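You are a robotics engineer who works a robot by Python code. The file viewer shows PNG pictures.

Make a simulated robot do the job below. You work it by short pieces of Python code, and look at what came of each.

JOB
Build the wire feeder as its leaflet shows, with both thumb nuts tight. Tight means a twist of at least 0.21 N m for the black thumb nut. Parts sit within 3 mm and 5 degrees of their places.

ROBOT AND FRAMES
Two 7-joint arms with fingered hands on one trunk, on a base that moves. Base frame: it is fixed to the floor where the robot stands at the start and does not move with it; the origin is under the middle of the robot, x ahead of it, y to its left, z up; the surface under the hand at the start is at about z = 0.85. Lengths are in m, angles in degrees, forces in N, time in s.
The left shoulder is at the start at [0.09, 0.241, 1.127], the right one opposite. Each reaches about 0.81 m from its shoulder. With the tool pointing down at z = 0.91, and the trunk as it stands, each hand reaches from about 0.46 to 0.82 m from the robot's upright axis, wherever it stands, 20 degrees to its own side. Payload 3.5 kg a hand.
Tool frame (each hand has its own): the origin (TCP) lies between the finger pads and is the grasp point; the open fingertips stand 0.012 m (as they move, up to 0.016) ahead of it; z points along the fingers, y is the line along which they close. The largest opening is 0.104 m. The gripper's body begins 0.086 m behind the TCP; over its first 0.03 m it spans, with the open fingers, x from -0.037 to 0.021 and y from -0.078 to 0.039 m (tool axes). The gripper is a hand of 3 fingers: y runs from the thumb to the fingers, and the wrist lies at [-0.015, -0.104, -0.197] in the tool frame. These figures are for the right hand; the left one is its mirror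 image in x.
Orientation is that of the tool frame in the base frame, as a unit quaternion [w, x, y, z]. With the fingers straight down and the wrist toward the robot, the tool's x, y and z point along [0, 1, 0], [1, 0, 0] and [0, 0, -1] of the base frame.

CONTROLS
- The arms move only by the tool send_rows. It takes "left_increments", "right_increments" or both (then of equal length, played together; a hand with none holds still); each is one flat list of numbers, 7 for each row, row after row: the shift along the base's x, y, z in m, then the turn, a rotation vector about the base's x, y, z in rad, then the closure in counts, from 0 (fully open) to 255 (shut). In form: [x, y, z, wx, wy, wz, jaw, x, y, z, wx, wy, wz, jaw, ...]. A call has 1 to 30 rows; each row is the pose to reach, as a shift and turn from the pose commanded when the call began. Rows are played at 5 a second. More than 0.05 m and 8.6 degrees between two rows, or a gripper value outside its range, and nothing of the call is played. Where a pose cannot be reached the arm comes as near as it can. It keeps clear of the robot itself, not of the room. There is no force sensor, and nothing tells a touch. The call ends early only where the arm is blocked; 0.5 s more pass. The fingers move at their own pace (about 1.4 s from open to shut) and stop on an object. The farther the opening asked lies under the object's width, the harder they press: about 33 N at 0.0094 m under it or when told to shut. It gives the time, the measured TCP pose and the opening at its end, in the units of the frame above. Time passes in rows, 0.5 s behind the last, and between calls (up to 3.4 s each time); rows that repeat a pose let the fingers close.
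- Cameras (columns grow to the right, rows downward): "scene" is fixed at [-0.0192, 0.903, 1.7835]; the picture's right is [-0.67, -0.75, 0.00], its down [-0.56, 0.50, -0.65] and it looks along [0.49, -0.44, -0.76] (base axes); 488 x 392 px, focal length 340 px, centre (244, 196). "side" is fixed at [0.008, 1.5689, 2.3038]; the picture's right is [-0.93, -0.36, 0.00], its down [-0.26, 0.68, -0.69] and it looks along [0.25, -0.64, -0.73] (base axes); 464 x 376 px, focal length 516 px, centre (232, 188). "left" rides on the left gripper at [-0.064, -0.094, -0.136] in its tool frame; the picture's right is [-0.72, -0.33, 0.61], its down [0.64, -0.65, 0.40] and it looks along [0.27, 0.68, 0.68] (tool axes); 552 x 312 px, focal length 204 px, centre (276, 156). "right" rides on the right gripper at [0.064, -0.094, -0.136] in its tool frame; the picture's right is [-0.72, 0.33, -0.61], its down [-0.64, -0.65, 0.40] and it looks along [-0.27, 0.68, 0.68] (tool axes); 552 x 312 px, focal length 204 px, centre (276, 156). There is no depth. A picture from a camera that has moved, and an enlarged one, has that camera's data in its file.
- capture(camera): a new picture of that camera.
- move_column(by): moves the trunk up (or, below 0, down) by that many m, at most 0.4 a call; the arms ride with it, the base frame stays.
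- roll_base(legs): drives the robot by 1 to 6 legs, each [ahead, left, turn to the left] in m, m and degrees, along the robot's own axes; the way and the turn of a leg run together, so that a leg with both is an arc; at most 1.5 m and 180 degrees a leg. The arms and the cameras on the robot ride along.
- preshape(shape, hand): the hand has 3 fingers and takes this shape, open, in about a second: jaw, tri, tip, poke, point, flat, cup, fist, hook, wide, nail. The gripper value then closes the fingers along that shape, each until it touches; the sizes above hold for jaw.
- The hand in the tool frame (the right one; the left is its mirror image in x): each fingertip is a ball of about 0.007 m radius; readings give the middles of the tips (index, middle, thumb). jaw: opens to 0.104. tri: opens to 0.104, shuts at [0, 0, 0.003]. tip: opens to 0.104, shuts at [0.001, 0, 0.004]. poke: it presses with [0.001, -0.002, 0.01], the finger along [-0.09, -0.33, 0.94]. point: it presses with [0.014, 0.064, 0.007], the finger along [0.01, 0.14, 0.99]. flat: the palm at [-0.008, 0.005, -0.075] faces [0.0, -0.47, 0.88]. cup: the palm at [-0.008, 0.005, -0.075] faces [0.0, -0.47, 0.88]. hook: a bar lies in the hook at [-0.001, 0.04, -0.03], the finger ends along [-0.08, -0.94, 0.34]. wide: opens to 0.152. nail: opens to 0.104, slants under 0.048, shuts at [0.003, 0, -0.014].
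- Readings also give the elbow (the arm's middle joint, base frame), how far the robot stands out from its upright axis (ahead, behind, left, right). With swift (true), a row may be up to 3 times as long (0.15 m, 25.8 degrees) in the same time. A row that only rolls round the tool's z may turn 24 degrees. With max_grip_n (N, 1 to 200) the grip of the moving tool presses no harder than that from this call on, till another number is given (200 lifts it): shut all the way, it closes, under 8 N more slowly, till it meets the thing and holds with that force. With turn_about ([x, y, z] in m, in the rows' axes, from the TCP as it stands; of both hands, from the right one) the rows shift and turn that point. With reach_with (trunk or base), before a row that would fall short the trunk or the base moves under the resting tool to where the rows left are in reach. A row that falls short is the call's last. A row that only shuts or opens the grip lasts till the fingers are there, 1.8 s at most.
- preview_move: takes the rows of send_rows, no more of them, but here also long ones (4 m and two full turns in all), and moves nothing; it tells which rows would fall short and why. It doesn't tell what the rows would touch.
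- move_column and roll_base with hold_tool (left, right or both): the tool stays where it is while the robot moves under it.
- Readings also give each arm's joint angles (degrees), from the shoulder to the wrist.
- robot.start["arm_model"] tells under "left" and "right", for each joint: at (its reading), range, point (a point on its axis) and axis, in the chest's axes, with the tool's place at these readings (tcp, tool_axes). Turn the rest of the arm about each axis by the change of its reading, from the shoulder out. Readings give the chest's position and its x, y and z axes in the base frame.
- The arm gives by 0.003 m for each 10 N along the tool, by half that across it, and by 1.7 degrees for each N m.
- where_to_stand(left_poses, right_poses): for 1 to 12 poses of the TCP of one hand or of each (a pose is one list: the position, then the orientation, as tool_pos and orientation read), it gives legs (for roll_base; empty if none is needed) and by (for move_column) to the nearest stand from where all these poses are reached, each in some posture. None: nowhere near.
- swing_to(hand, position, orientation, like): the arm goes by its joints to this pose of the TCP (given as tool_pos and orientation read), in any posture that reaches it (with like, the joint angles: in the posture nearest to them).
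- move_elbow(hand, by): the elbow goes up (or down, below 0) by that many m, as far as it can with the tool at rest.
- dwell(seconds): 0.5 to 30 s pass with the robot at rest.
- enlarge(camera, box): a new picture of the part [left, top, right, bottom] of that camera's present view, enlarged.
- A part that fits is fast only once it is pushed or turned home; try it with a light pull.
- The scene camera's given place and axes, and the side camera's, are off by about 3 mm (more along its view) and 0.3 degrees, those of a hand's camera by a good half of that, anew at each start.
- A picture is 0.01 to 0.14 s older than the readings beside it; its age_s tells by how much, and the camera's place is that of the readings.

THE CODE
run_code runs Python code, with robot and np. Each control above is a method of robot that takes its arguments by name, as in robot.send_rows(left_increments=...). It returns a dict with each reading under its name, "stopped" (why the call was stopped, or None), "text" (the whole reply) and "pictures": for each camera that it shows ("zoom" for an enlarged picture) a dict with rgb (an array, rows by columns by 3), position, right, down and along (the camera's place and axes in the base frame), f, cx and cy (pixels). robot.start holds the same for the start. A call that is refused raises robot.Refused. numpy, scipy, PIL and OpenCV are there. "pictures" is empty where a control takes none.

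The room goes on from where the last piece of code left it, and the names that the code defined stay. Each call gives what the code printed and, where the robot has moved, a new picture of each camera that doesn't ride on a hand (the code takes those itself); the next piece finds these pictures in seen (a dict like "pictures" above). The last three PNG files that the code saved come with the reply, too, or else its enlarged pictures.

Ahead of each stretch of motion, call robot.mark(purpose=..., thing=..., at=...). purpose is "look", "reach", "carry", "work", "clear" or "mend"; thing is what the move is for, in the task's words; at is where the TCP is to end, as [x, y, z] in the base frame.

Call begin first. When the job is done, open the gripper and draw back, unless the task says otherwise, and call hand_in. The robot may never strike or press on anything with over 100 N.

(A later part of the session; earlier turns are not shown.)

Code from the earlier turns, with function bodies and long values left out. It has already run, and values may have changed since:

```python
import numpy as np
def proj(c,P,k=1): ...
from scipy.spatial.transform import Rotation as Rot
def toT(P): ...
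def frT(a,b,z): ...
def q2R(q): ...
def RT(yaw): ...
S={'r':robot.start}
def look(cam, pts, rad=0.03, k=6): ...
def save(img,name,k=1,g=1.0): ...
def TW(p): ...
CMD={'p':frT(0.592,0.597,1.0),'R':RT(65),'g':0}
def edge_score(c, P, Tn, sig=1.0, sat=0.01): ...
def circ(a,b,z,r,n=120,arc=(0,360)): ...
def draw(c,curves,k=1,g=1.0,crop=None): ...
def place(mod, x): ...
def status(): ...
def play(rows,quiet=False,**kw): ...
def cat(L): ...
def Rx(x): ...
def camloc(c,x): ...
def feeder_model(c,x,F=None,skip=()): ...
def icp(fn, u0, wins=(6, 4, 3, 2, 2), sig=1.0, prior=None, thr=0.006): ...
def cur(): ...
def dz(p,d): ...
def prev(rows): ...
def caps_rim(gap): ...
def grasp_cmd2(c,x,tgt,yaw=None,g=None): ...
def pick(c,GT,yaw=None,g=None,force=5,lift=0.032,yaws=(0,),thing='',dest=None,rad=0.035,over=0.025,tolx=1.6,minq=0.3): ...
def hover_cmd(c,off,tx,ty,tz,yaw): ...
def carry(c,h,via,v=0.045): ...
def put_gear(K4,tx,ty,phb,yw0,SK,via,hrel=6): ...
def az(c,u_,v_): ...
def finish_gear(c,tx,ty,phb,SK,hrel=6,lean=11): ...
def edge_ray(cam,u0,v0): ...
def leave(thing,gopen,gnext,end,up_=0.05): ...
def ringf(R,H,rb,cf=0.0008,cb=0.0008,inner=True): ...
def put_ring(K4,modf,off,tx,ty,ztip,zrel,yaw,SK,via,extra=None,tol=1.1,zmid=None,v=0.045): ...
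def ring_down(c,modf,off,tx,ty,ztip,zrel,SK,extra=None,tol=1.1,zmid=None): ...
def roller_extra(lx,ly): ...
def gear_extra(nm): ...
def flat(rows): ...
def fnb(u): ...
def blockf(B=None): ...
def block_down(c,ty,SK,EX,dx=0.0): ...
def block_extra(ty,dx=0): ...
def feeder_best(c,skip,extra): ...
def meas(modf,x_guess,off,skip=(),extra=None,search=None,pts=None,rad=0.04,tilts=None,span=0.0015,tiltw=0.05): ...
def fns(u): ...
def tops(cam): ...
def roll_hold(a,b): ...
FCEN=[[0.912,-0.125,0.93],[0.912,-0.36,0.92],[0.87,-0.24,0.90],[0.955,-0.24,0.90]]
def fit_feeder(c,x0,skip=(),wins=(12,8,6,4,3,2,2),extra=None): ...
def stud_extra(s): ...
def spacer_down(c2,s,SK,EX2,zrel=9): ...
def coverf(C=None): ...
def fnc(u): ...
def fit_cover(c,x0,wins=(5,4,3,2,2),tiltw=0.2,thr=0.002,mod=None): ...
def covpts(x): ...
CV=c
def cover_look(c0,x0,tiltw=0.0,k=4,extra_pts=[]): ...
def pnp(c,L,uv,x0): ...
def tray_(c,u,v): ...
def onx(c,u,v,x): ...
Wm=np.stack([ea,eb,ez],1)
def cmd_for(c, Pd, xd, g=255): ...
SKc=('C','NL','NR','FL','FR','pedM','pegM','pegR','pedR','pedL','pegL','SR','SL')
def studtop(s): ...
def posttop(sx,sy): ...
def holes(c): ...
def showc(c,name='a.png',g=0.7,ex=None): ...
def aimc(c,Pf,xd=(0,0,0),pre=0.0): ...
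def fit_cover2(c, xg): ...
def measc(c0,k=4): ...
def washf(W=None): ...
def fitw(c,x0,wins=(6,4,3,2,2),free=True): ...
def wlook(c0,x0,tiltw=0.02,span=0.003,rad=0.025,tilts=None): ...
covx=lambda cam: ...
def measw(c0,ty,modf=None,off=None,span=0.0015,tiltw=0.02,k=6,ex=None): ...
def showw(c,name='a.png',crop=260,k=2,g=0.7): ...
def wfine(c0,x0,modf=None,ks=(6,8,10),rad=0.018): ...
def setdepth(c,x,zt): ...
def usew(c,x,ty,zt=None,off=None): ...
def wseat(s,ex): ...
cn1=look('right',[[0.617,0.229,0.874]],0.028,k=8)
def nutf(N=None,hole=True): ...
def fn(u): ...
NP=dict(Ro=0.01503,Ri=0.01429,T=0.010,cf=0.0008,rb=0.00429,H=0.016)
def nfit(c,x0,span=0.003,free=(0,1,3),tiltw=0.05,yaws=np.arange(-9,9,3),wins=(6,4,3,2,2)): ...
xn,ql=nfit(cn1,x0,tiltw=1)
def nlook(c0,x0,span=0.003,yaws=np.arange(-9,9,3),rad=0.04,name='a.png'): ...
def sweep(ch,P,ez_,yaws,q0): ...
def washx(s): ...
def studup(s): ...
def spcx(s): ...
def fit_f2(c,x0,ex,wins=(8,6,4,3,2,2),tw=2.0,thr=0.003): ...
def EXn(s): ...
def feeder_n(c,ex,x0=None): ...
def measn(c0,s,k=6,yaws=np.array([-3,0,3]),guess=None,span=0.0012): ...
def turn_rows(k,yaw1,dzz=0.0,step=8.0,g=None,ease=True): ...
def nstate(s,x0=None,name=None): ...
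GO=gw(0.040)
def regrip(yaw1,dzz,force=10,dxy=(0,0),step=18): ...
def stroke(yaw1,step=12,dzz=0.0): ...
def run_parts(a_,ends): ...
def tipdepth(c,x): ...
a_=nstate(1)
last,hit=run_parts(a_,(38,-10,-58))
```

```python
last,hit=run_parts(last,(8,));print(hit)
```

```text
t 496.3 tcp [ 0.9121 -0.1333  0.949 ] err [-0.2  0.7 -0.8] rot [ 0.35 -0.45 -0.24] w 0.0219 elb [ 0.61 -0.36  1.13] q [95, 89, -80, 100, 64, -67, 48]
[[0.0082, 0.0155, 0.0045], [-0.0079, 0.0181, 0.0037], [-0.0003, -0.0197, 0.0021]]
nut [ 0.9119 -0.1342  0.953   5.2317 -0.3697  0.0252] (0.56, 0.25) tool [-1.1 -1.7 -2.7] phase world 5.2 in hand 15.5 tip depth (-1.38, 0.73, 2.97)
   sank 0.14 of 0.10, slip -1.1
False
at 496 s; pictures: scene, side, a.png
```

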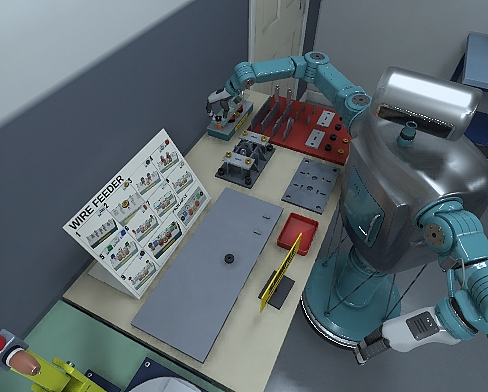

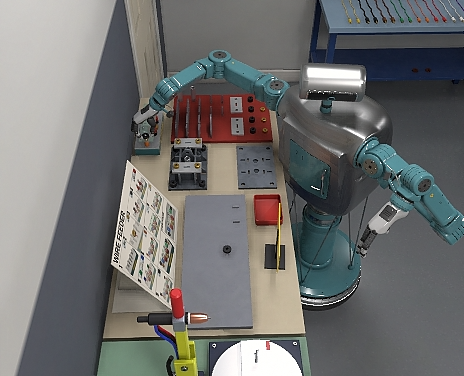

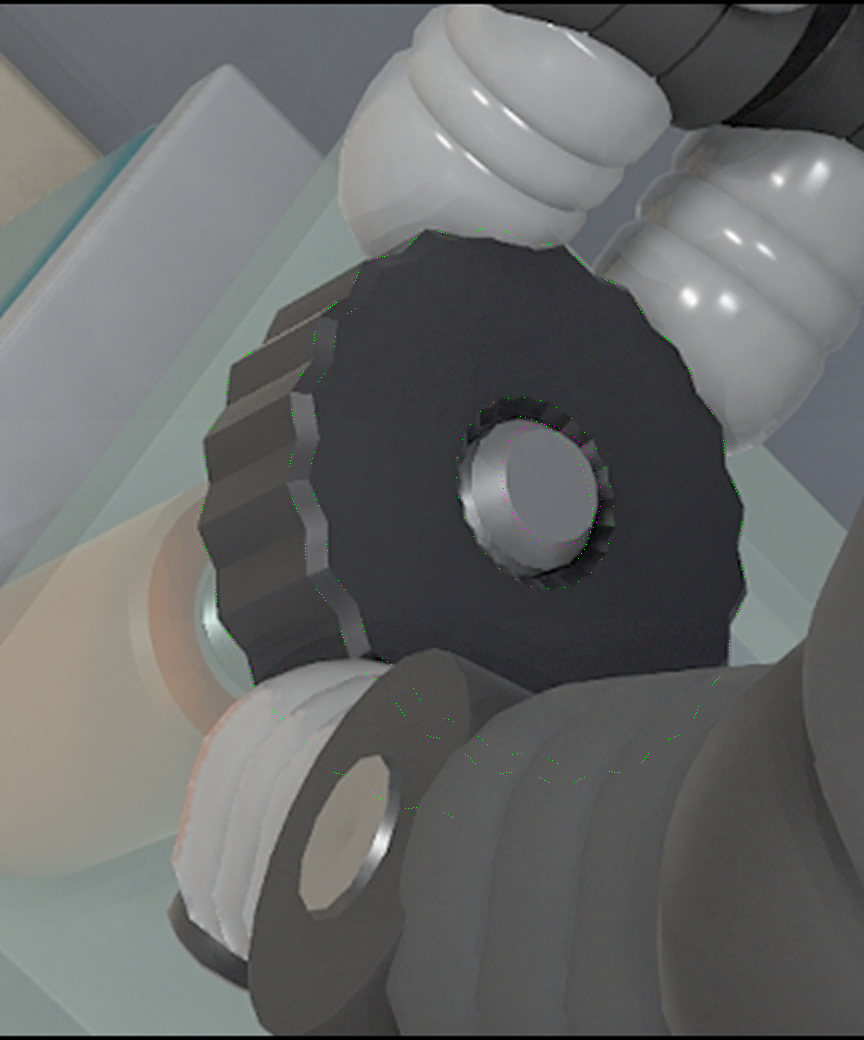

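```python
last,hit=run_parts(last,(-25,-58));print(hit)
```

```text
t 497.4 tcp [ 0.9124 -0.1339  0.9489] err [ 0.2  0.1 -0.9] rot [ 0.21 -0.53 -0.08] w 0.0221 elb [ 0.64 -0.33  1.12] q [94, 81, -78, 100, 53, -90, 82]
[[0.0082, 0.0155, 0.0045], [-0.0079, 0.0181, 0.0037], [-0.0003, -0.0197, 0.0021]]
nut [ 0.9113 -0.1335  0.9523 -9.5852 -0.1921  0.0152] (0.59, 0.25) tool [-0.8 -1.7 -2.7] phase world 8.4 in hand 15.5 tip depth (-1.48, 0.9, 3.0)
   sank 0.10 of 0.11, slip 0.0
t 498.5 tcp [ 0.9144 -0.1351  0.9495] err [ 2.2 -1.  -0.3] rot [-0.09 -0.35 -0.14] w 0.0222 elb [ 0.67 -0.27  1.12] q [95, 69, -78, 87, 52, -110, 108]
[[0.0082, 0.0155, 0.0045], [-0.008, 0.0173, 0.0027], [-0.0003, -0.0197, 0.0021]]
nut [ 0.9114 -0.132   0.9518 -7.144  -0.1331  0.1605] (0.6, 0.24) tool [-0.4 -1.7 -2.8] phase world 10.9 in hand 15.0 tip depth (-1.59, 0.9, 2.99)
   sank 0.11 of 0.11, slip -0.5
False
at 498 s; pictures: scene, side, a.png
```

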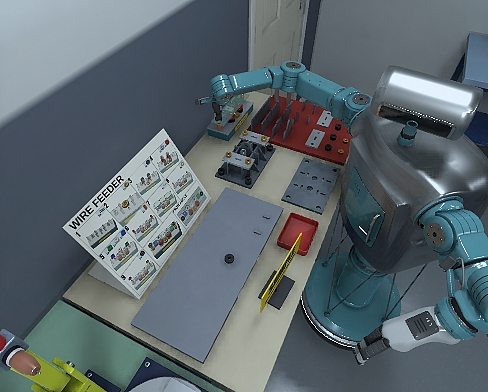

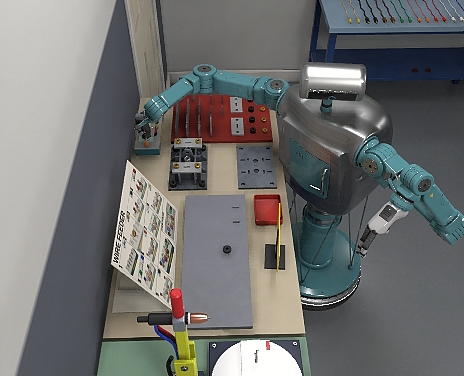

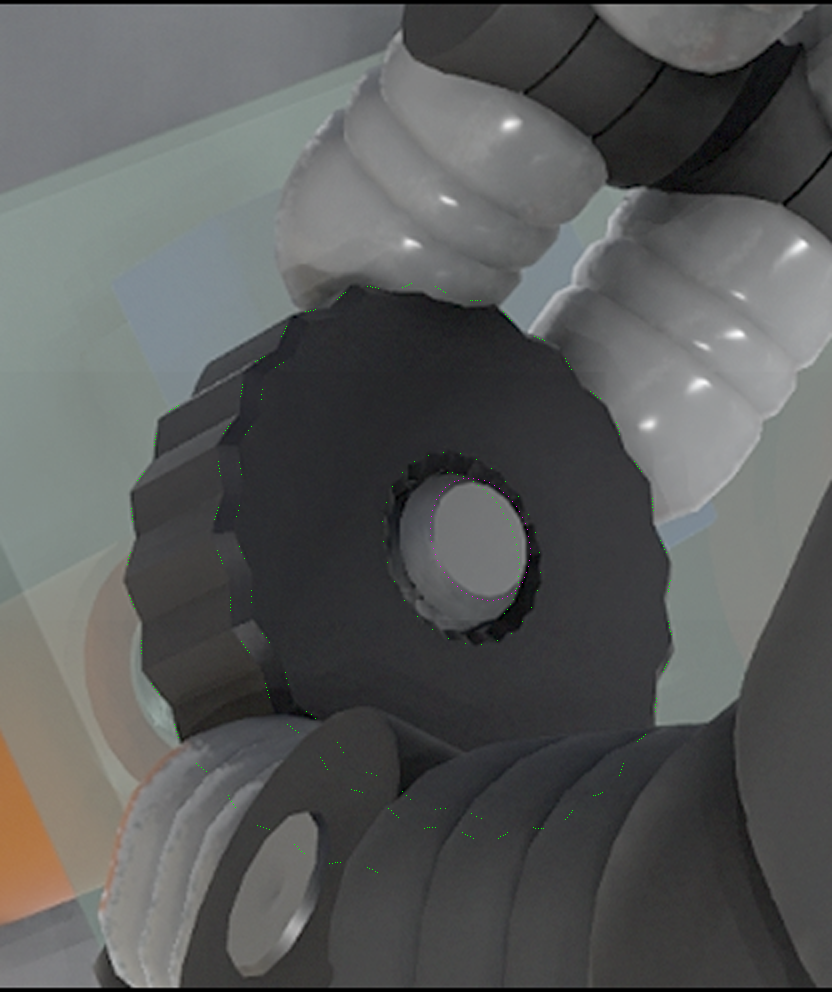

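```python
r=regrip(85,-0.0002);a_=nstate(1)
cm=measn(a_,1,guess=lambda c,xf:a_['xg']);print('nut top in feeder',cm['rel'][2]+16)
last,hit=run_parts(a_,(48,12,-24,-58));print(hit)
```

```text
t 503.4 tcp [ 0.9118 -0.1325  0.949 ] err [-0.4  1.6 -0.6] rot [-0.06  0.25 -0.26] w 0.0217 elb [ 0.65 -0.31  1.12] q [95, 78, -77, 60, 118, -79, -65]
nut [ 0.9126 -0.1362  0.9527 -8.0512 -0.01   -0.3344] (0.56, 0.25) tool [-0.7 -2.8 -2.4] phase world 9.9 in hand 15.1 tip depth (-1.57, 0.9, 3.0)
feeder [ 0.9126 -0.2451  0.8981  0.0974 -0.5843  0.5265] (0.34, 0.54) | nut bottom vs stud top [ -0.14  -0.32 -16.5   -8.16   0.38  -0.89] (0.6, 0.25) tool [-0.7 -2.9 -2.4] moved [-0.  -0.   0.1 -0.  -0.2 -0. ]
nut top in feeder 55.755187388901824
t 504.9 tcp [ 0.912  -0.1324  0.9493] err [-0.2  1.6 -0.3] rot [ 0.39 -0.24 -0.21] w 0.0196 elb [ 0.61 -0.36  1.12] q [92, 90, -77, 86, 98, -58, -14]
[[0.0086, 0.0151, 0.0045], [-0.0089, 0.017, 0.0045], [0.0001, -0.0207, 0.0031]]
nut [ 0.9111 -0.1362  0.9498 -7.6692 -0.0082 -0.152 ] (0.54, 0.24) tool [-1.2 -2.4 -2.2] phase world 10.3 in hand 16.6 tip depth (-1.7, 0.82, 2.98)
   sank 0.13 of 0.13, slip 1.5
t 506.3 tcp [ 0.9139 -0.1344  0.9497] err [ 1.7 -0.4  0.1] rot [ 0.32 -0.03 -0.35] w 0.0197 elb [ 0.61 -0.36  1.12] q [91, 90, -75, 99, 67, -65, 42]
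[[0.0104, 0.0155, 0.005], [-0.0089, 0.017, 0.0045], [0.0001, -0.0207, 0.0031]]
nut [ 0.9114 -0.1353  0.9512 -6.4335 -0.2271  0.0165] (0.53, 0.24) tool [-1.  -2.1 -2.2] phase world 11.6 in hand 17.8 tip depth (-1.85, 0.77, 2.98)
   sank 0.15 of 0.13, slip 1.2
t 507.4 tcp [ 0.9142 -0.1351  0.9497] err [ 1.9 -1.   0.1] rot [ 0.11 -0.57 -0.34] w 0.0197 elb [ 0.64 -0.33  1.12] q [94, 81, -78, 100, 52, -90, 82]
[[0.0104, 0.0155, 0.005], [-0.0089, 0.017, 0.0045], [-0.0008, -0.0199, 0.0034]]
nut [ 0.9116 -0.1347  0.9509 -7.1994 -0.2199 -0.014 ] (0.51, 0.23) tool [-0.7 -1.9 -2. ] phase world 10.8 in hand 17.1 tip depth (-2.0, 0.85, 2.98)
   sank 0.15 of 0.12, slip -0.6
t 508.6 tcp [ 0.9132 -0.1357  0.9497] err [ 0.9 -1.7  0.1] rot [ 0.18 -0.79 -0.4 ] w 0.0197 elb [ 0.67 -0.27  1.11] q [94, 69, -76, 88, 51, -111, 108]
[[0.0099, 0.0161, 0.0046], [-0.0089, 0.017, 0.0045], [0.0006, -0.0204, 0.0026]]
nut [ 0.91   -0.1329  0.9497 -6.4055 -0.0435  0.3598] (0.56, 0.26) tool [-0.1 -1.9 -2. ] phase world 11.6 in hand 15.9 tip depth (-2.08, 0.88, 2.99)
   sank 0.08 of 0.12, slip -1.3
False
at 509 s; pictures: scene, side, a.png
```

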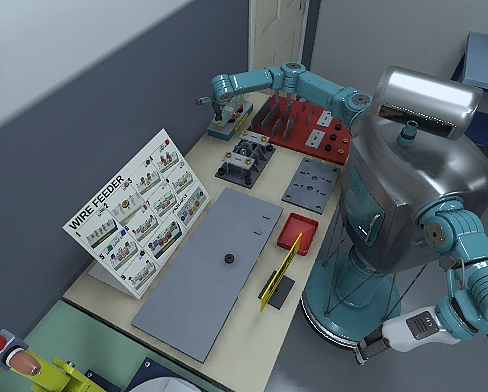

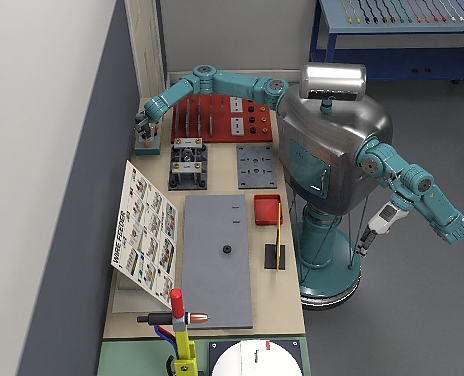

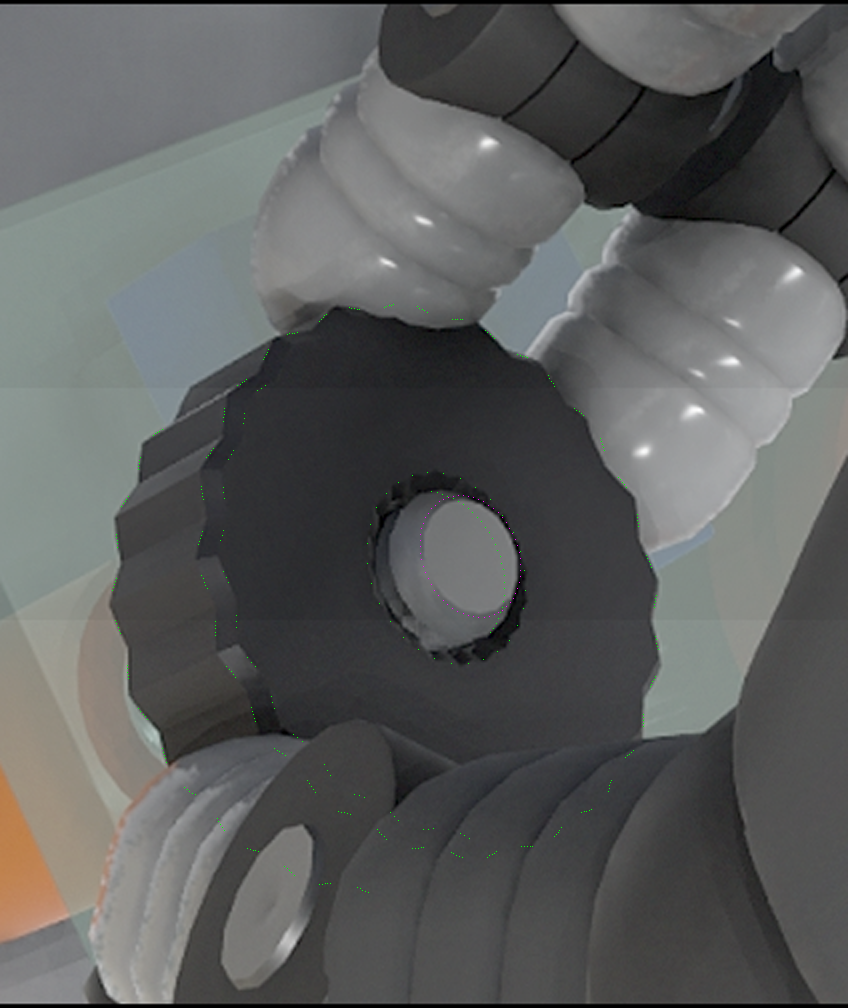

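```python
r=regrip(85,-0.0007);a_=nstate(1)
last,hit=run_parts(a_,(38,-10,-57));print(hit)
```

```text
t 513.5 tcp [ 0.9111 -0.134   0.9492] err [-1.2  0.   0.3] rot [ 0.28  0.17 -0.38] w 0.0246 elb [ 0.65 -0.31  1.12] q [91, 78, -71, 60, 117, -79, -64]
nut [ 0.9125 -0.1362  0.9508 -6.5245  0.006  -0.2458] (0.59, 0.24) tool [-1.7 -2.8 -2.7] phase world 11.5 in hand 16.9 tip depth (-2.06, 0.8, 2.99)
t 514.9 tcp [ 0.9123 -0.1324  0.9496] err [-0.   1.6  0.7] rot [-0.09  0.07 -0.42] w 0.022 elb [ 0.61 -0.36  1.13] q [87, 90, -72, 91, 88, -57, 3]
[[0.009, 0.016, 0.0034], [-0.008, 0.018, 0.0041], [-0.0003, -0.0204, 0.0028]]
nut [ 0.9116 -0.136   0.951   3.6969 -0.1422 -0.1661] (0.54, 0.24) tool [-2.  -2.1 -2.6] phase world 3.7 in hand 2.0 tip depth (-2.25, 0.73, 2.98)
   sank 0.19 of 0.16, slip 3.1
t 516.3 tcp [ 0.9133 -0.1318  0.9485] err [ 1.   2.3 -0.4] rot [ 0.32 -0.35 -0.22] w 0.0225 elb [ 0.62 -0.35  1.12] q [85, 85, -69, 101, 55, -80, 68]
[[0.009, 0.0164, 0.0041], [-0.008, 0.018, 0.0041], [-0.0005, -0.0192, 0.0023]]
nut [ 0.91   -0.1337  0.9508 -7.9567 -0.1934 -0.0849] (0.52, 0.24) tool [-2.  -1.4 -2.5] phase world 10.0 in hand 2.1 tip depth (-2.42, 0.77, 2.98)
   sank 0.17 of 0.17, slip 0.1
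t 517.7 tcp [ 0.914  -0.1342  0.9473] err [ 1.7 -0.2 -1.6] rot [-0.16 -0.71 -0.27] w 0.0226 elb [ 0.67 -0.27  1.11] q [88, 68, -69, 88, 48, -111, 106]
[[0.009, 0.0164, 0.0041], [-0.0077, 0.0181, 0.0043], [-0.0005, -0.0192, 0.0023]]
nut [ 0.9114 -0.1325  0.9498  0.5487 -0.0598  0.1314] (0.56, 0.26) tool [-1.5 -1.4 -2.3] phase world 0.5 in hand 3.8 tip depth (-2.56, 0.95, 2.99)
   sank 0.14 of 0.16, slip 1.6
False
at 518 s; pictures: scene, side, a.png
```

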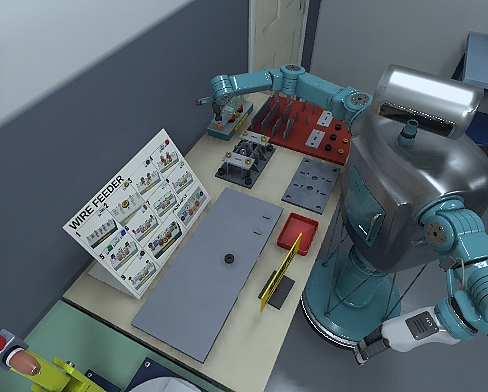

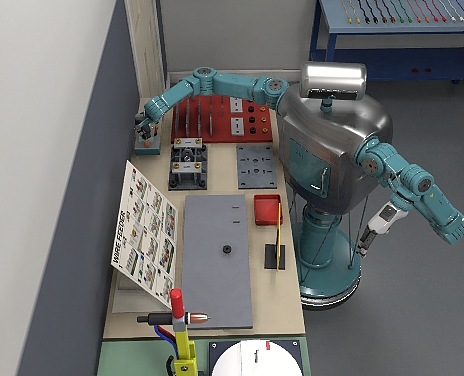

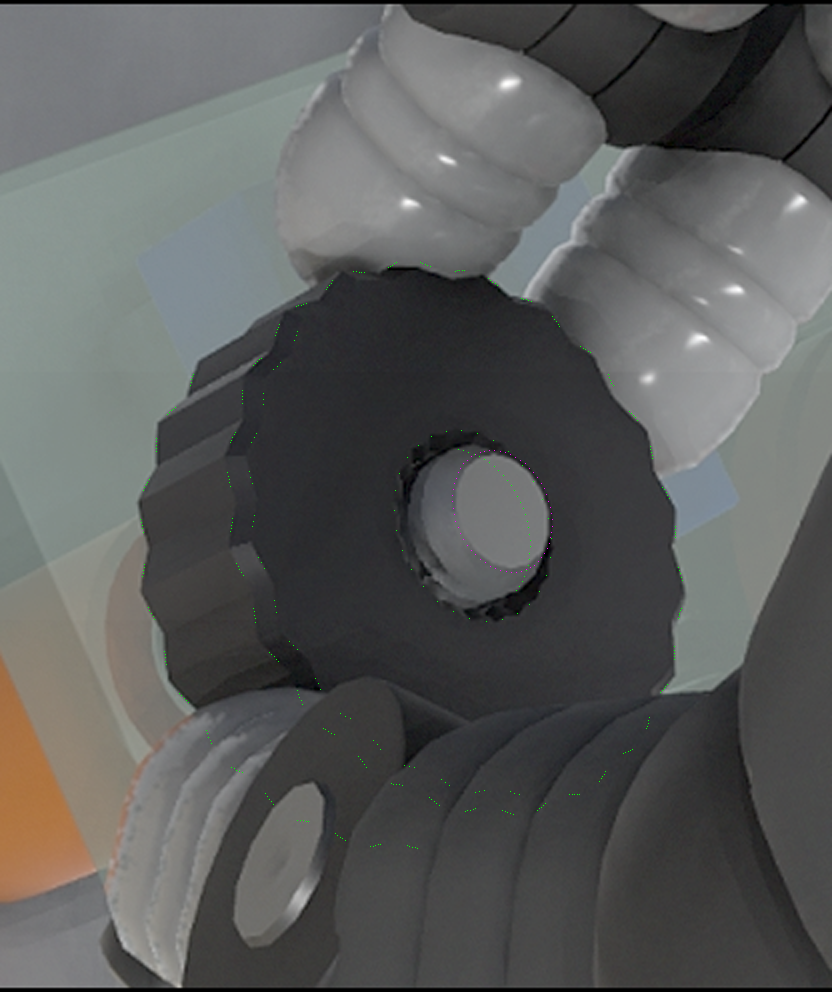

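```python
def crop_at(c,P,r,k,g,curves):
    im=draw(c,curves,k,g);u_,v_=proj(c,TW(P),k).astype(int);return im[max(0,v_-r):v_+r,max(0,u_-r):u_+r]
ims=[]
for H in (13,14,15,16):
    cv=[place(circ(0,0,-H/1e3+0.0006,0.0043,90),xn)[0],place(circ(0,0,-0.010+0.0006,0.0043,60),xn)[0]]
    ims.append(crop_at(cn1,xn[:3],250,5,0.4,cv))
save(np.vstack([np.hstack(ims[:2]),np.hstack(ims[2:])]),'a.png')
cl=dict(CV);print(CV['rgb'].shape)
save(CV['rgb'][:330,740:1100],'b.png',3)
```

```text
(928, 1144, 3)
at 518 s; pictures: a.png, b.png
```

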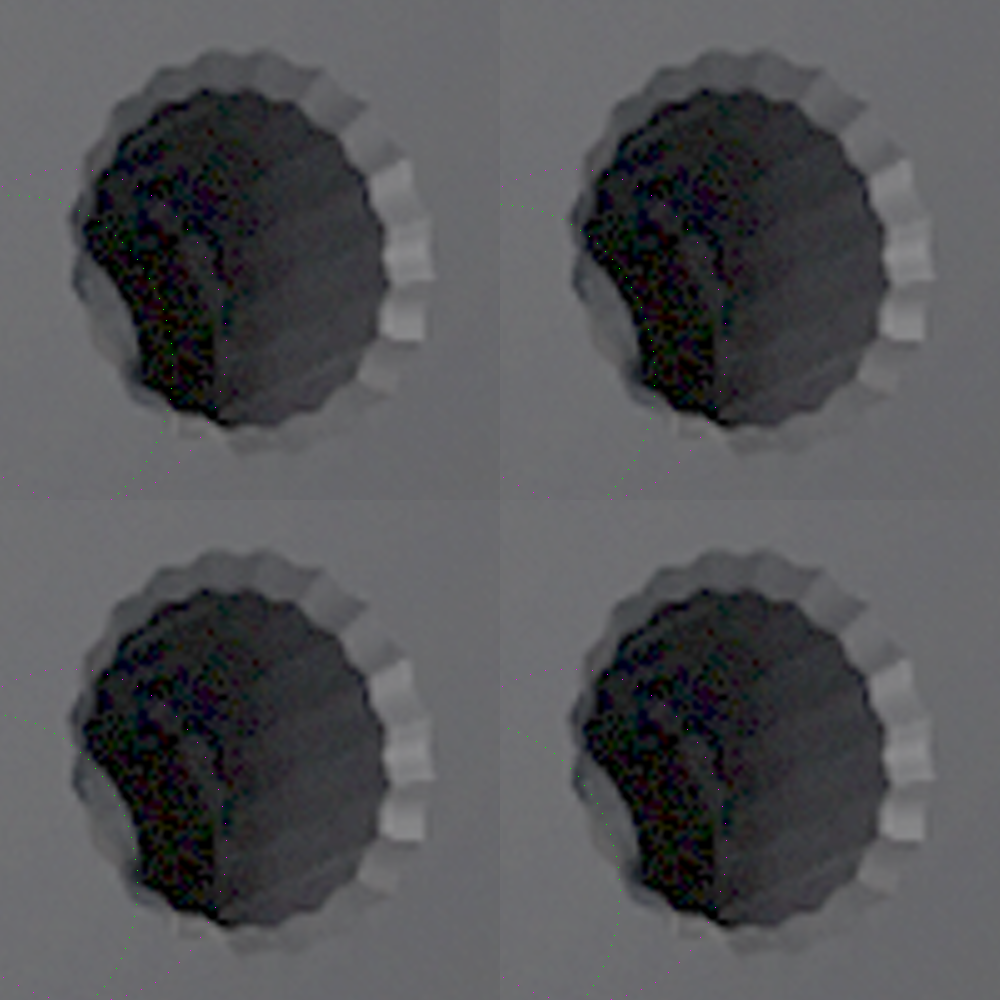

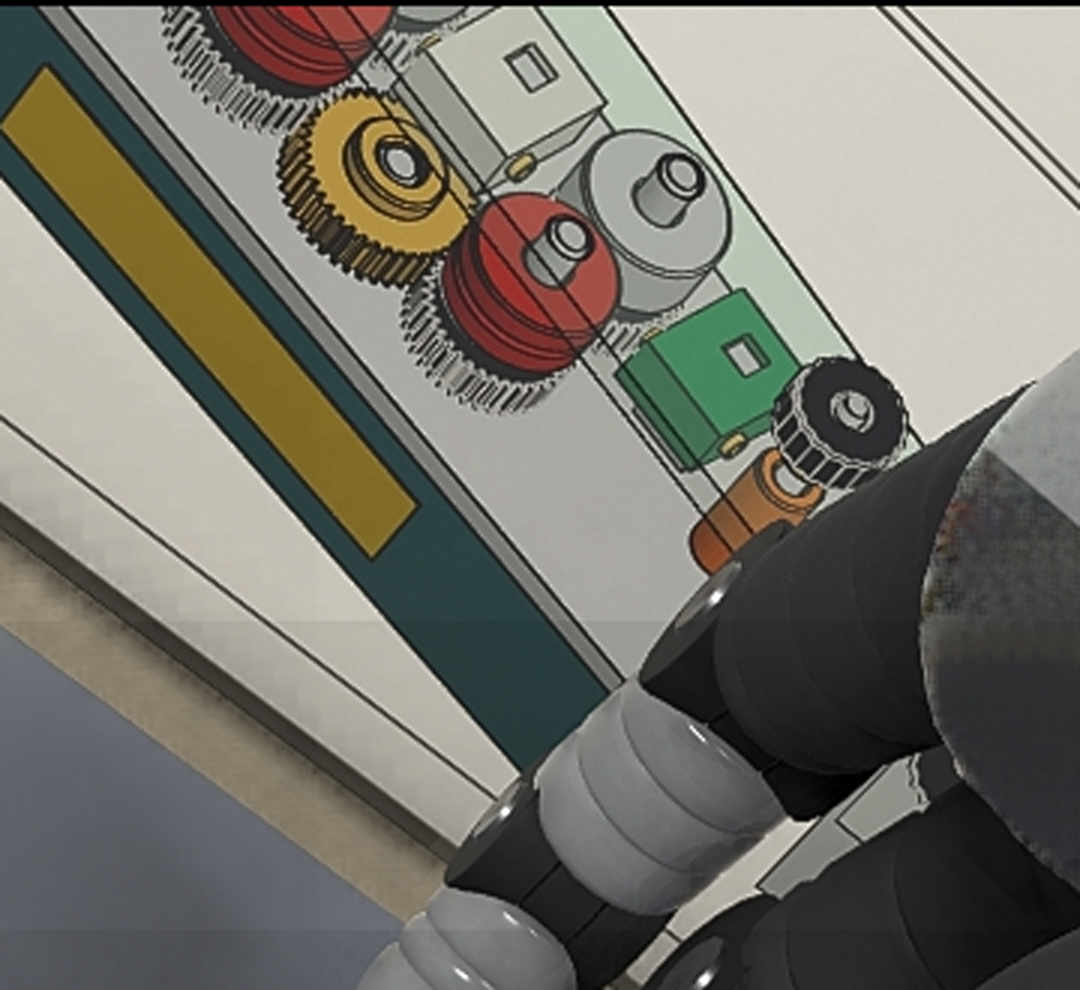

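```python
status();print(cur())
NP['H']=0.015;NOFF=(0,0,-0.015)
r=regrip(85,-0.0003);a_=nstate(1)
last,hit=run_parts(a_,(50,15,-20,-55));print(hit)
```

```text
t 517.7 tcp [ 0.914  -0.1342  0.9473] err [ 1.7 -0.2 -1.6] rot [-0.16 -0.71 -0.27] w 0.0226 elb [ 0.67 -0.27  1.11] q [88, 68, -69, 88, 48, -111, 106]
[  0.9123  -0.134    0.9489 -57.     255.       0.       0.    ]
t 522.8 tcp [ 0.9119 -0.1335  0.9487] err [-0.3  0.5  0.1] rot [ 0.39  0.14 -0.49] w 0.0226 elb [ 0.65 -0.31  1.12] q [90, 78, -70, 60, 117, -80, -64]
nut [ 0.9128 -0.1374  0.9517  0.3502 -0.0671 -0.2044] (0.57, 0.24) tool [-0.9 -2.6 -2.3] phase world 0.4 in hand 5.8 tip depth (-2.55, 0.75, 2.99)
t 524.1 tcp [ 0.9119 -0.134   0.9487] err [-0.3  0.   0.1] rot [ 0.35 -0.08 -0.23] w 0.0214 elb [ 0.61 -0.36  1.13] q [87, 89, -71, 84, 100, -58, -17]
[[0.0082, 0.0152, 0.0036], [-0.0089, 0.017, 0.0048], [-0.0011, -0.0219, 0.0032]]
nut [ 0.9114 -0.1368  0.9506 -9.3588 -0.2255 -0.2475] (0.57, 0.25) tool [-1.4 -2.7 -2.2] phase world 8.6 in hand 12.8 tip depth (-2.65, 0.78, 2.97)
   sank 0.10 of 0.12, slip 7.0
True
at 524 s; pictures: scene, side, a.png
```

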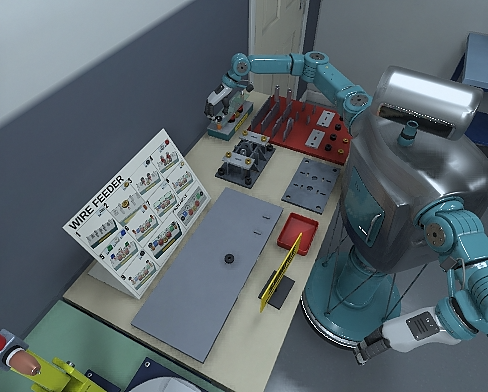

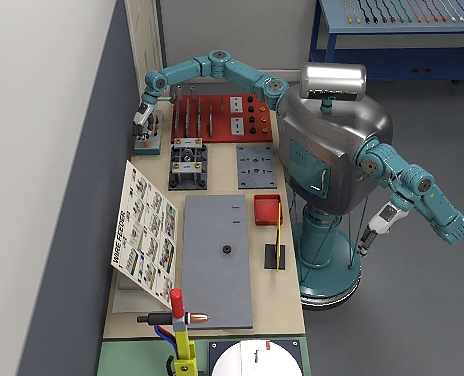

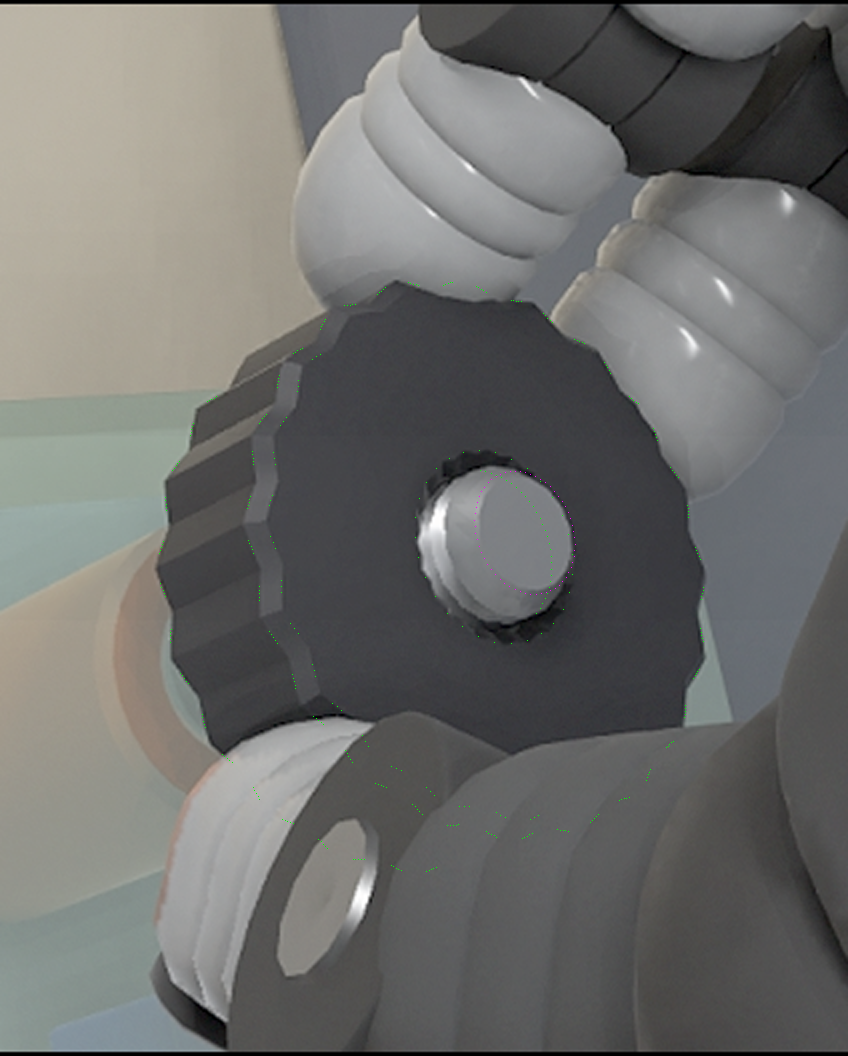

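```python
last,hit=run_parts(last,(20,-15,-55));print(hit)
```

```text
t 525.4 tcp [ 0.9123 -0.1343  0.949 ] err [-0.  -0.2  0.4] rot [ 0.32 -0.33 -0.3 ] w 0.0193 elb [ 0.61 -0.37  1.13] q [85, 91, -70, 98, 72, -61, 32]
[[0.0082, 0.0152, 0.0036], [-0.0089, 0.017, 0.0048], [-0.0014, -0.0193, 0.0033]]
nut [ 0.9102 -0.1361  0.9504 -0.7567 -0.337  -0.0061] (0.53, 0.24) tool [-1.6 -2.1 -1.8] phase world 17.2 in hand 15.7 tip depth (-2.75, 0.78, 2.98)
   sank 0.10 of 0.10, slip 2.9
t 526.7 tcp [ 0.9146 -0.1313  0.9478] err [ 2.3  2.7 -0.8] rot [ 0.41 -0.31 -0.02] w 0.0218 elb [ 0.63 -0.34  1.12] q [84, 83, -68, 101, 54, -84, 72]
[[0.0082, 0.0152, 0.0036], [-0.0098, 0.0174, 0.0036], [0.0023, -0.0188, 0.0022]]
nut [ 0.9107 -0.1336  0.9491 -6.5846 -0.1484  0.0503] (0.5, 0.25) tool [-3.1 -1.5 -1.7] phase world 11.4 in hand 8.5 tip depth (-2.82, 0.8, 2.99)
   sank 0.07 of 0.12, slip -7.2
True
at 527 s; pictures: scene, side, a.png
```

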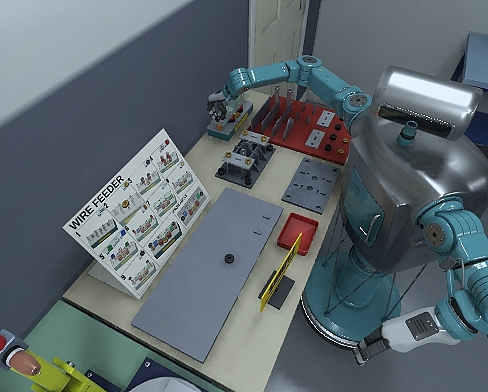

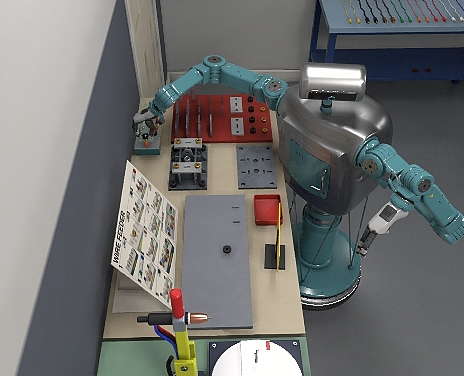

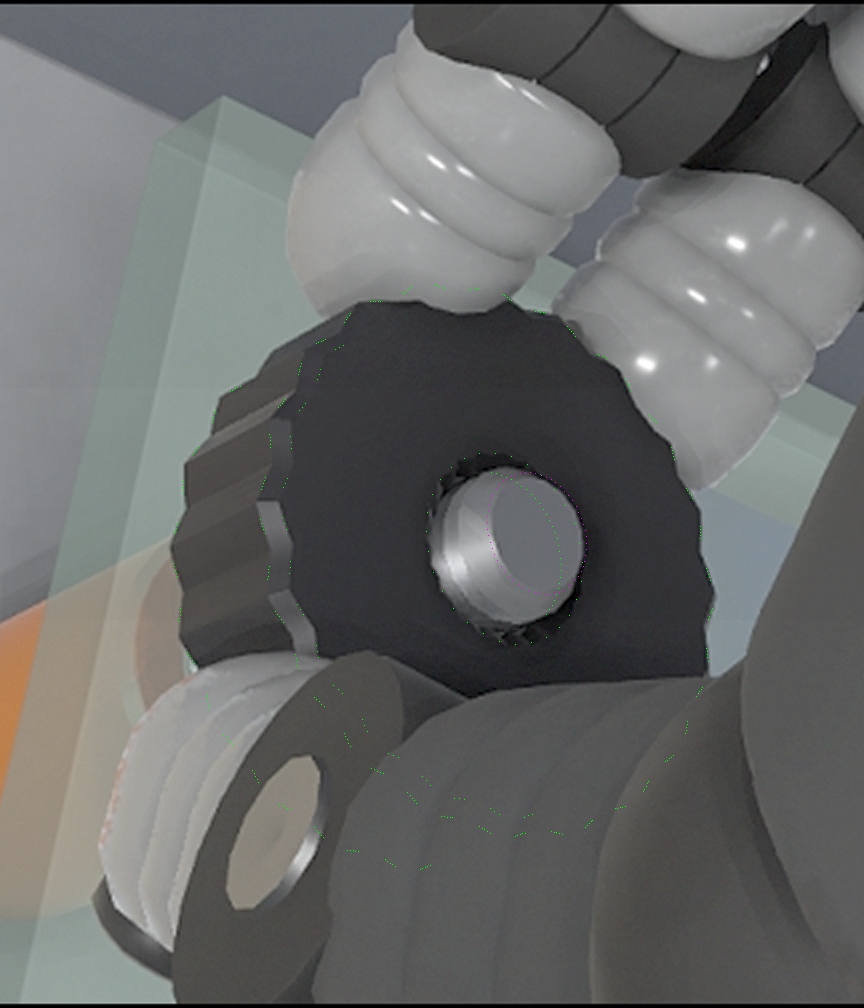

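```python
def lagmeas(s,name=None):
    # the hand's true turn and shift against the commanded pose, from the feeder in the picture
    t=toT(np.array(S['r']['right_tool_pos']));ex=EXn(s)[1:3]+[studup(-s),washx(-s)]*(s==1)
    c=look('right',FCEN+[t],0.04,k=5)
    xf,qf=feeder_n(c,ex)
    Rh=Wm.T@q2R(S['r']['right_orientation']);Rf=Rx(xf)
    R=Rf.T@Rh;p=Rf.T@(t-xf[:3])
    Rc=Wm.T@CMD['R'];rv=np.degrees(Rot.from_matrix(R@Rc.T).as_rotvec())
    print('feeder',np.round(xf,4),qf,'| hand in feeder',np.round(p*1000,2),'turn vs command',np.round(rv,2),'q',np.round(S['r']['right_joint angles'],2).tolist())
    if name:
        cam=camloc(c,xf);m=cat([feeder_model(c,xf,skip=SKc)]+[e(cam) for e in ex]);save(draw(c,[place(m,xf)[0]],1,0.7),name)
    return p*1000,rv
L0=lagmeas(1,'b.png')
print(S['r']['text'])
```

```text
feeder [ 0.9106 -0.2421  0.8955  0.2102  0.056   0.6257] (0.41, 0.51) | hand in feeder [  3.8  110.78  52.21] turn vs command [ 0.35 -0.94 -0.23] q [84.5, 83.2, -67.6, 100.8, 53.9, -83.8, 72.4]
t: 526.7
left_tool_pos: [-0.047, 0.5621, 1.108]
left_orientation: [0.0, 0.24, 0.971, -0.001]
left_width: 0.1037
left_shape: jaw
left_fingertips: [[-0.0053, 0.0583, 0.003], [0.0107, 0.0602, 0.0043], [0.0, -0.0581, 0.002]]
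left_joint angles: [18.0, 77.3, 47.6, 124.9, 90.3, -109.8, 26.8]
left_elbow: [-0.2558, 0.3957, 1.0836]
right_tool_pos: [0.8956, 0.2271, 0.9478]
right_orientation: [-0.002, 0.66, 0.751, 0.004]
right_width: 0.0218
right_shape: tri
right_fingertips: [[0.0082, 0.0152, 0.0036], [-0.0098, 0.0174, 0.0036], [0.0023, -0.0188, 0.0022]]
right_joint angles: [84.5, 83.2, -67.6, 100.8, 53.9, -83.8, 72.4]
right_elbow: [0.7138, -0.0748, 1.117]
right joints allow a turn about the tool's z of: [110.0, -130.0]
trunk travel left (down, up): [-0.225, 0.53]
robot x, y, heading: [0.1666, 0.0434, 62.3]
stands out: [0.542, 0.24, 0.606, 0.615]
chest position: [0.2006, 0.1064, 1.1297]
chest axes: [[0.4568, 0.8672, -0.1981], [-0.8848, 0.466, 0.0], [0.0923, 0.1753, 0.9802]]
at 527 s; pictures: b.png
```

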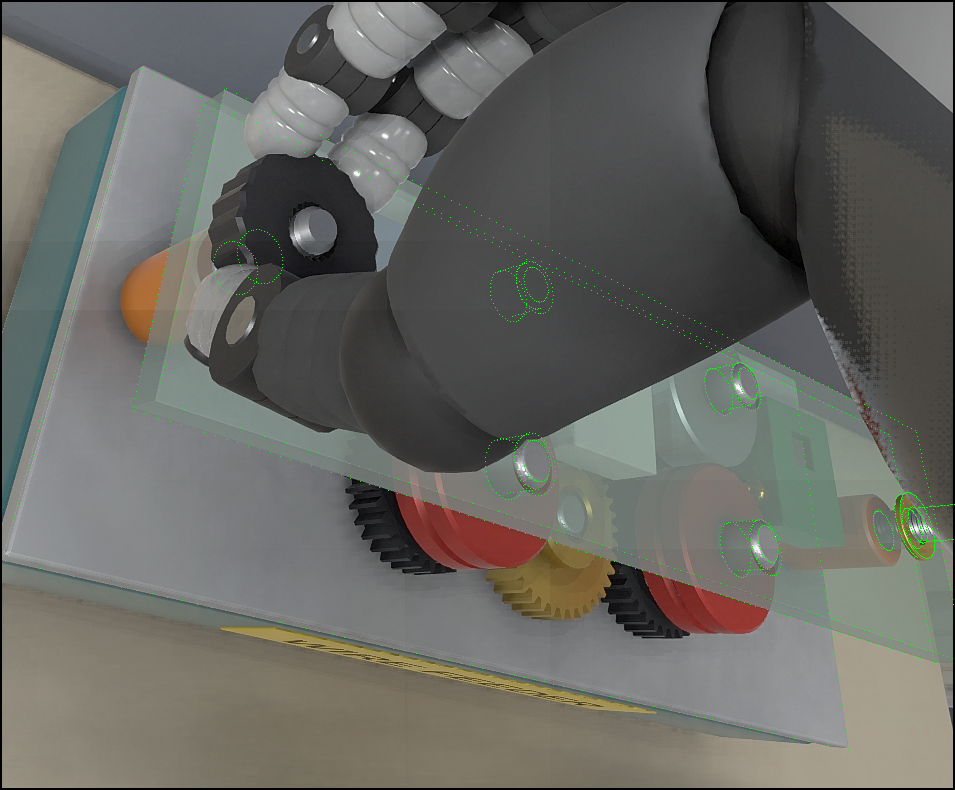

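```python
def twist(dy,force=None,n=2,hold=0):
    k=cur();rows=[(frT(*k[:3]),RT(k[3]),255)]*hold+[(frT(*k[:3]),RT(k[3]-dy*(i+1)/n),255) for i in range(n)]
    r=play(prev(rows),**({} if force is None else dict(max_grip_n=force)));print(r['right_fingertips']);return r
twist(14,force=22,n=3,hold=1)
t1=nstate(1,name='a.png');L1=lagmeas(1)
```

```text
t 527.9 tcp [ 0.9143 -0.1317  0.9498] err [2.1 2.4 1.2] rot [ 0.01 -0.36  0.36] w 0.019 elb [ 0.65 -0.32  1.12] q [90, 79, -73, 98, 51, -93, 85]
[[0.0098, 0.0127, 0.004], [-0.009, 0.019, 0.004], [0.0009, -0.0179, 0.0023]]
nut [ 0.9098 -0.1333  0.9501  6.7682 -0.2437  0.1831] (0.45, 0.25) tool [-4.4 -0.8 -1.8] phase world 6.8 in hand 17.4 tip depth (-2.82, 0.78, 2.99)
feeder [ 0.9101 -0.2422  0.8965  0.0752 -0.1281 -0.0616] (0.29, 0.51) | hand in feeder [  4.4  110.38  53.58] turn vs command [ 0.13 -0.3   0.29] q [89.7, 78.6, -72.6, 98.4, 51.2, -93.4, 84.8]
at 528 s; pictures: scene, side, a.png
```

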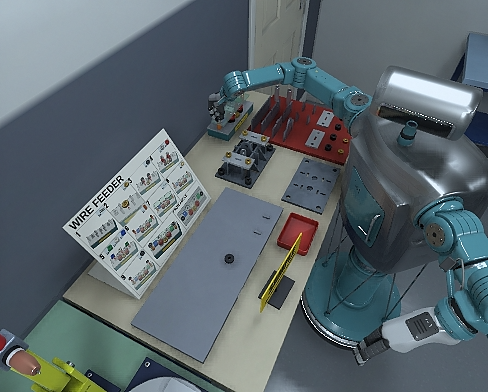

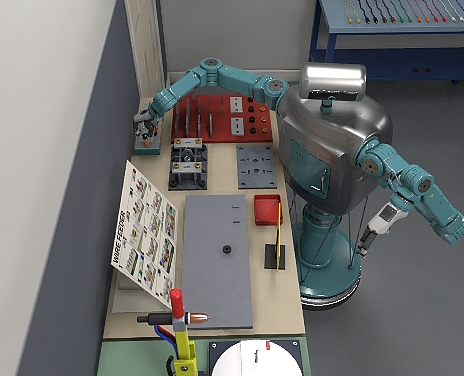

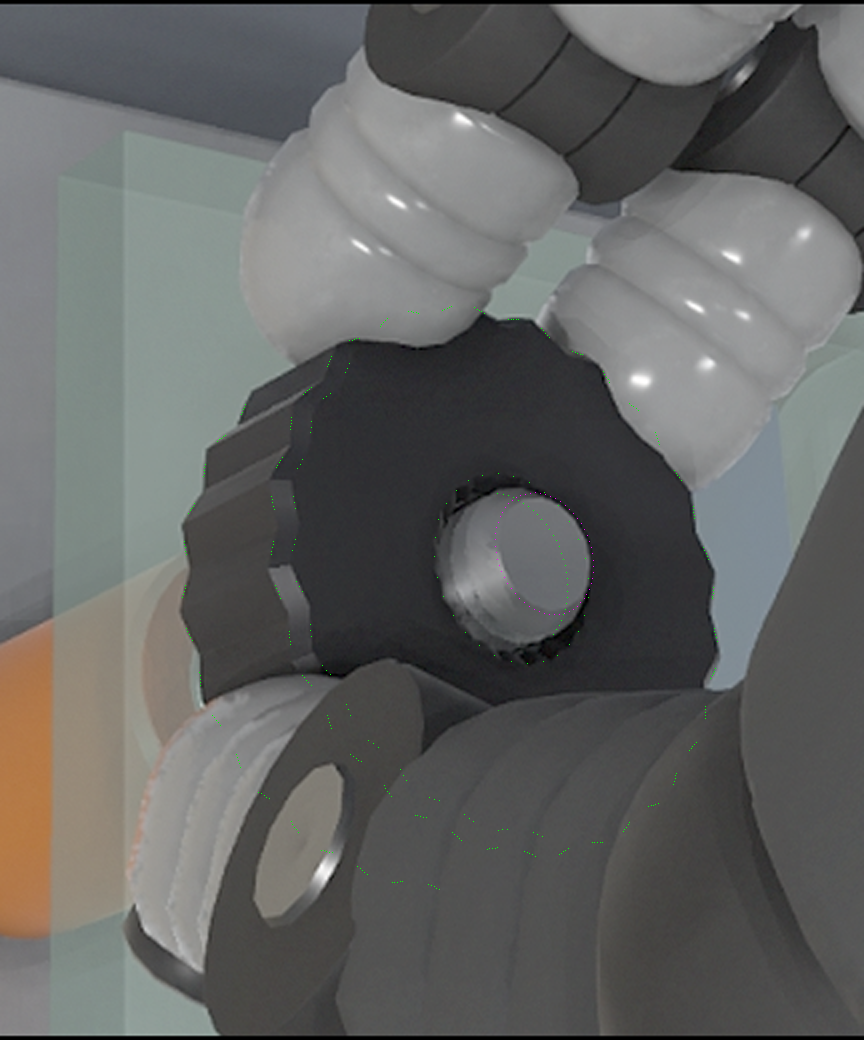

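```python
twist(8,n=2)
t2=nstate(1,name='a.png');L2=lagmeas(1)
```

```text
t 528.6 tcp [ 0.9142 -0.1307  0.9488] err [1.9 3.3 0.2] rot [ 0.18 -0.66  0.47] w 0.0187 elb [ 0.66 -0.31  1.12] q [90, 76, -72, 96, 50, -98, 91]
[[0.0103, 0.0127, 0.0039], [-0.009, 0.019, 0.004], [-0.0005, -0.0177, 0.0025]]
nut [ 0.9106 -0.1339  0.9503  2.3643 -0.1082  0.2528] (0.42, 0.25) tool [-4.8 -0.7 -1.8] phase world 2.4 in hand 2.8 tip depth (-2.85, 0.87, 2.99)
feeder [ 0.9109 -0.2401  0.8966  0.1229 -0.0353 -0.1029] (0.18, 0.6) | hand in feeder [  3.59 109.32  52.27] turn vs command [ 0.22 -0.56  0.35] q [89.7, 75.9, -72.2, 96.2, 50.2, -98.5, 91.1]
at 529 s; pictures: scene, side, a.png
```

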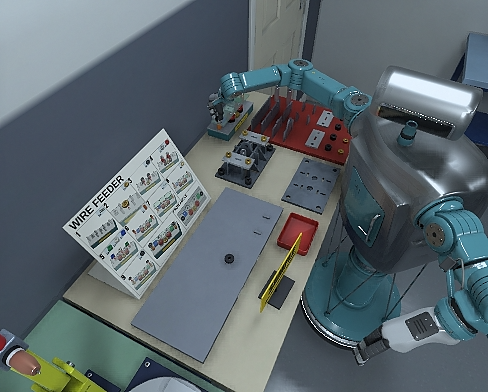

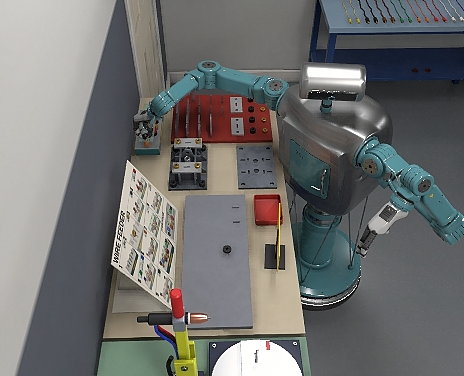

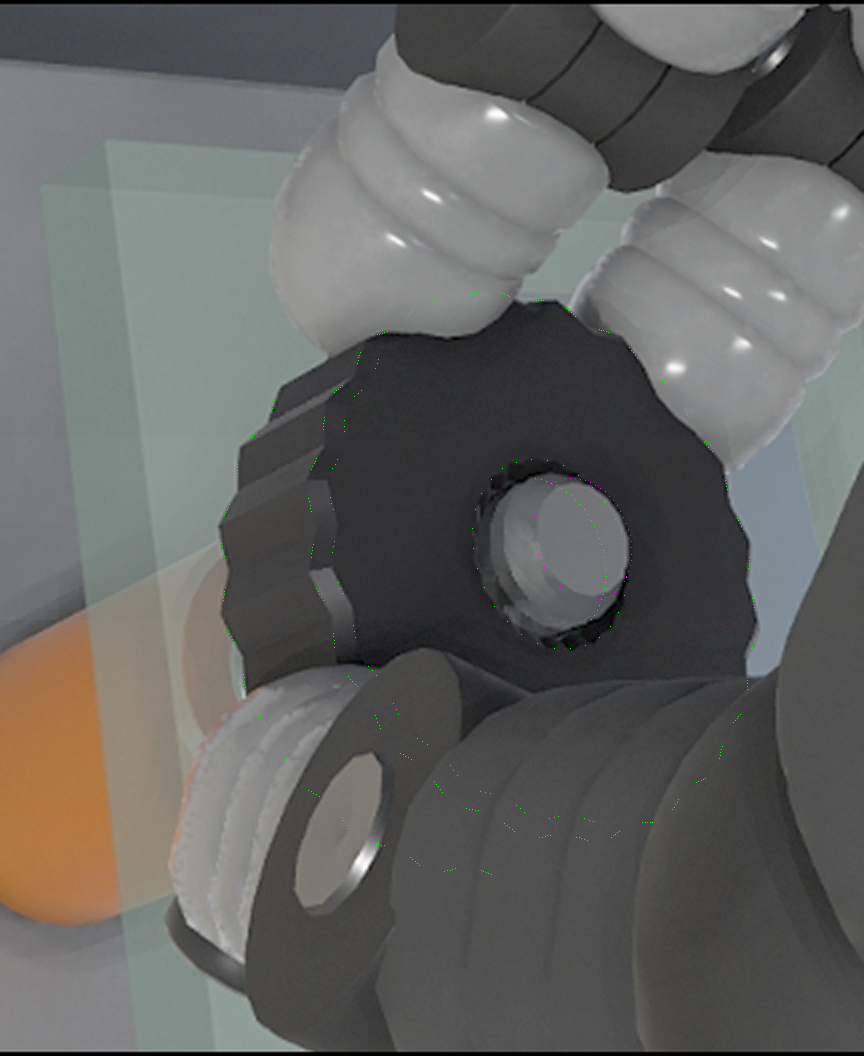

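```python
k=cur();r=play([(frT(*k[:3]),RT(k[3]),GO)]);print(r['right_fingertips'])
t3=nstate(1,name='a.png');L3=lagmeas(1,'b.png')
print('spring-back deg',np.round(L2[1]-L3[1],2),'mm',np.round(L2[0]-L3[0],2))
```

```text
t 530.2 tcp [ 0.9127 -0.1353  0.9491] err [ 0.4 -1.3  0.5] rot [ 0.17 -0.19 -0.1 ] w 0.0409 elb [ 0.65 -0.31  1.11] q [90, 76, -72, 96, 50, -99, 91]
[[0.0096, 0.0271, 0.004], [-0.0075, 0.0276, 0.0035], [0.0, -0.0281, 0.0026]]
nut [ 0.9105 -0.1334  0.9501  3.3341 -0.1615  0.1563] (0.83, 0.24) tool [ 0.1 -0.4 -2.1] phase world 3.3 in hand 4.4 tip depth (-2.72, 0.9, 2.98)
feeder [ 0.911  -0.2428  0.8967  0.2031 -0.5555 -0.3387] (0.17, 0.57) | hand in feeder [  2.41 107.01  53.48] turn vs command [ 0.73  0.15 -0.31] q [89.7, 76.0, -72.3, 96.3, 50.5, -99.2, 91.3]
spring-back deg [-0.51 -0.71  0.65] mm [ 1.19  2.31 -1.21]
at 530 s; pictures: scene, side, a.png, b.png
```

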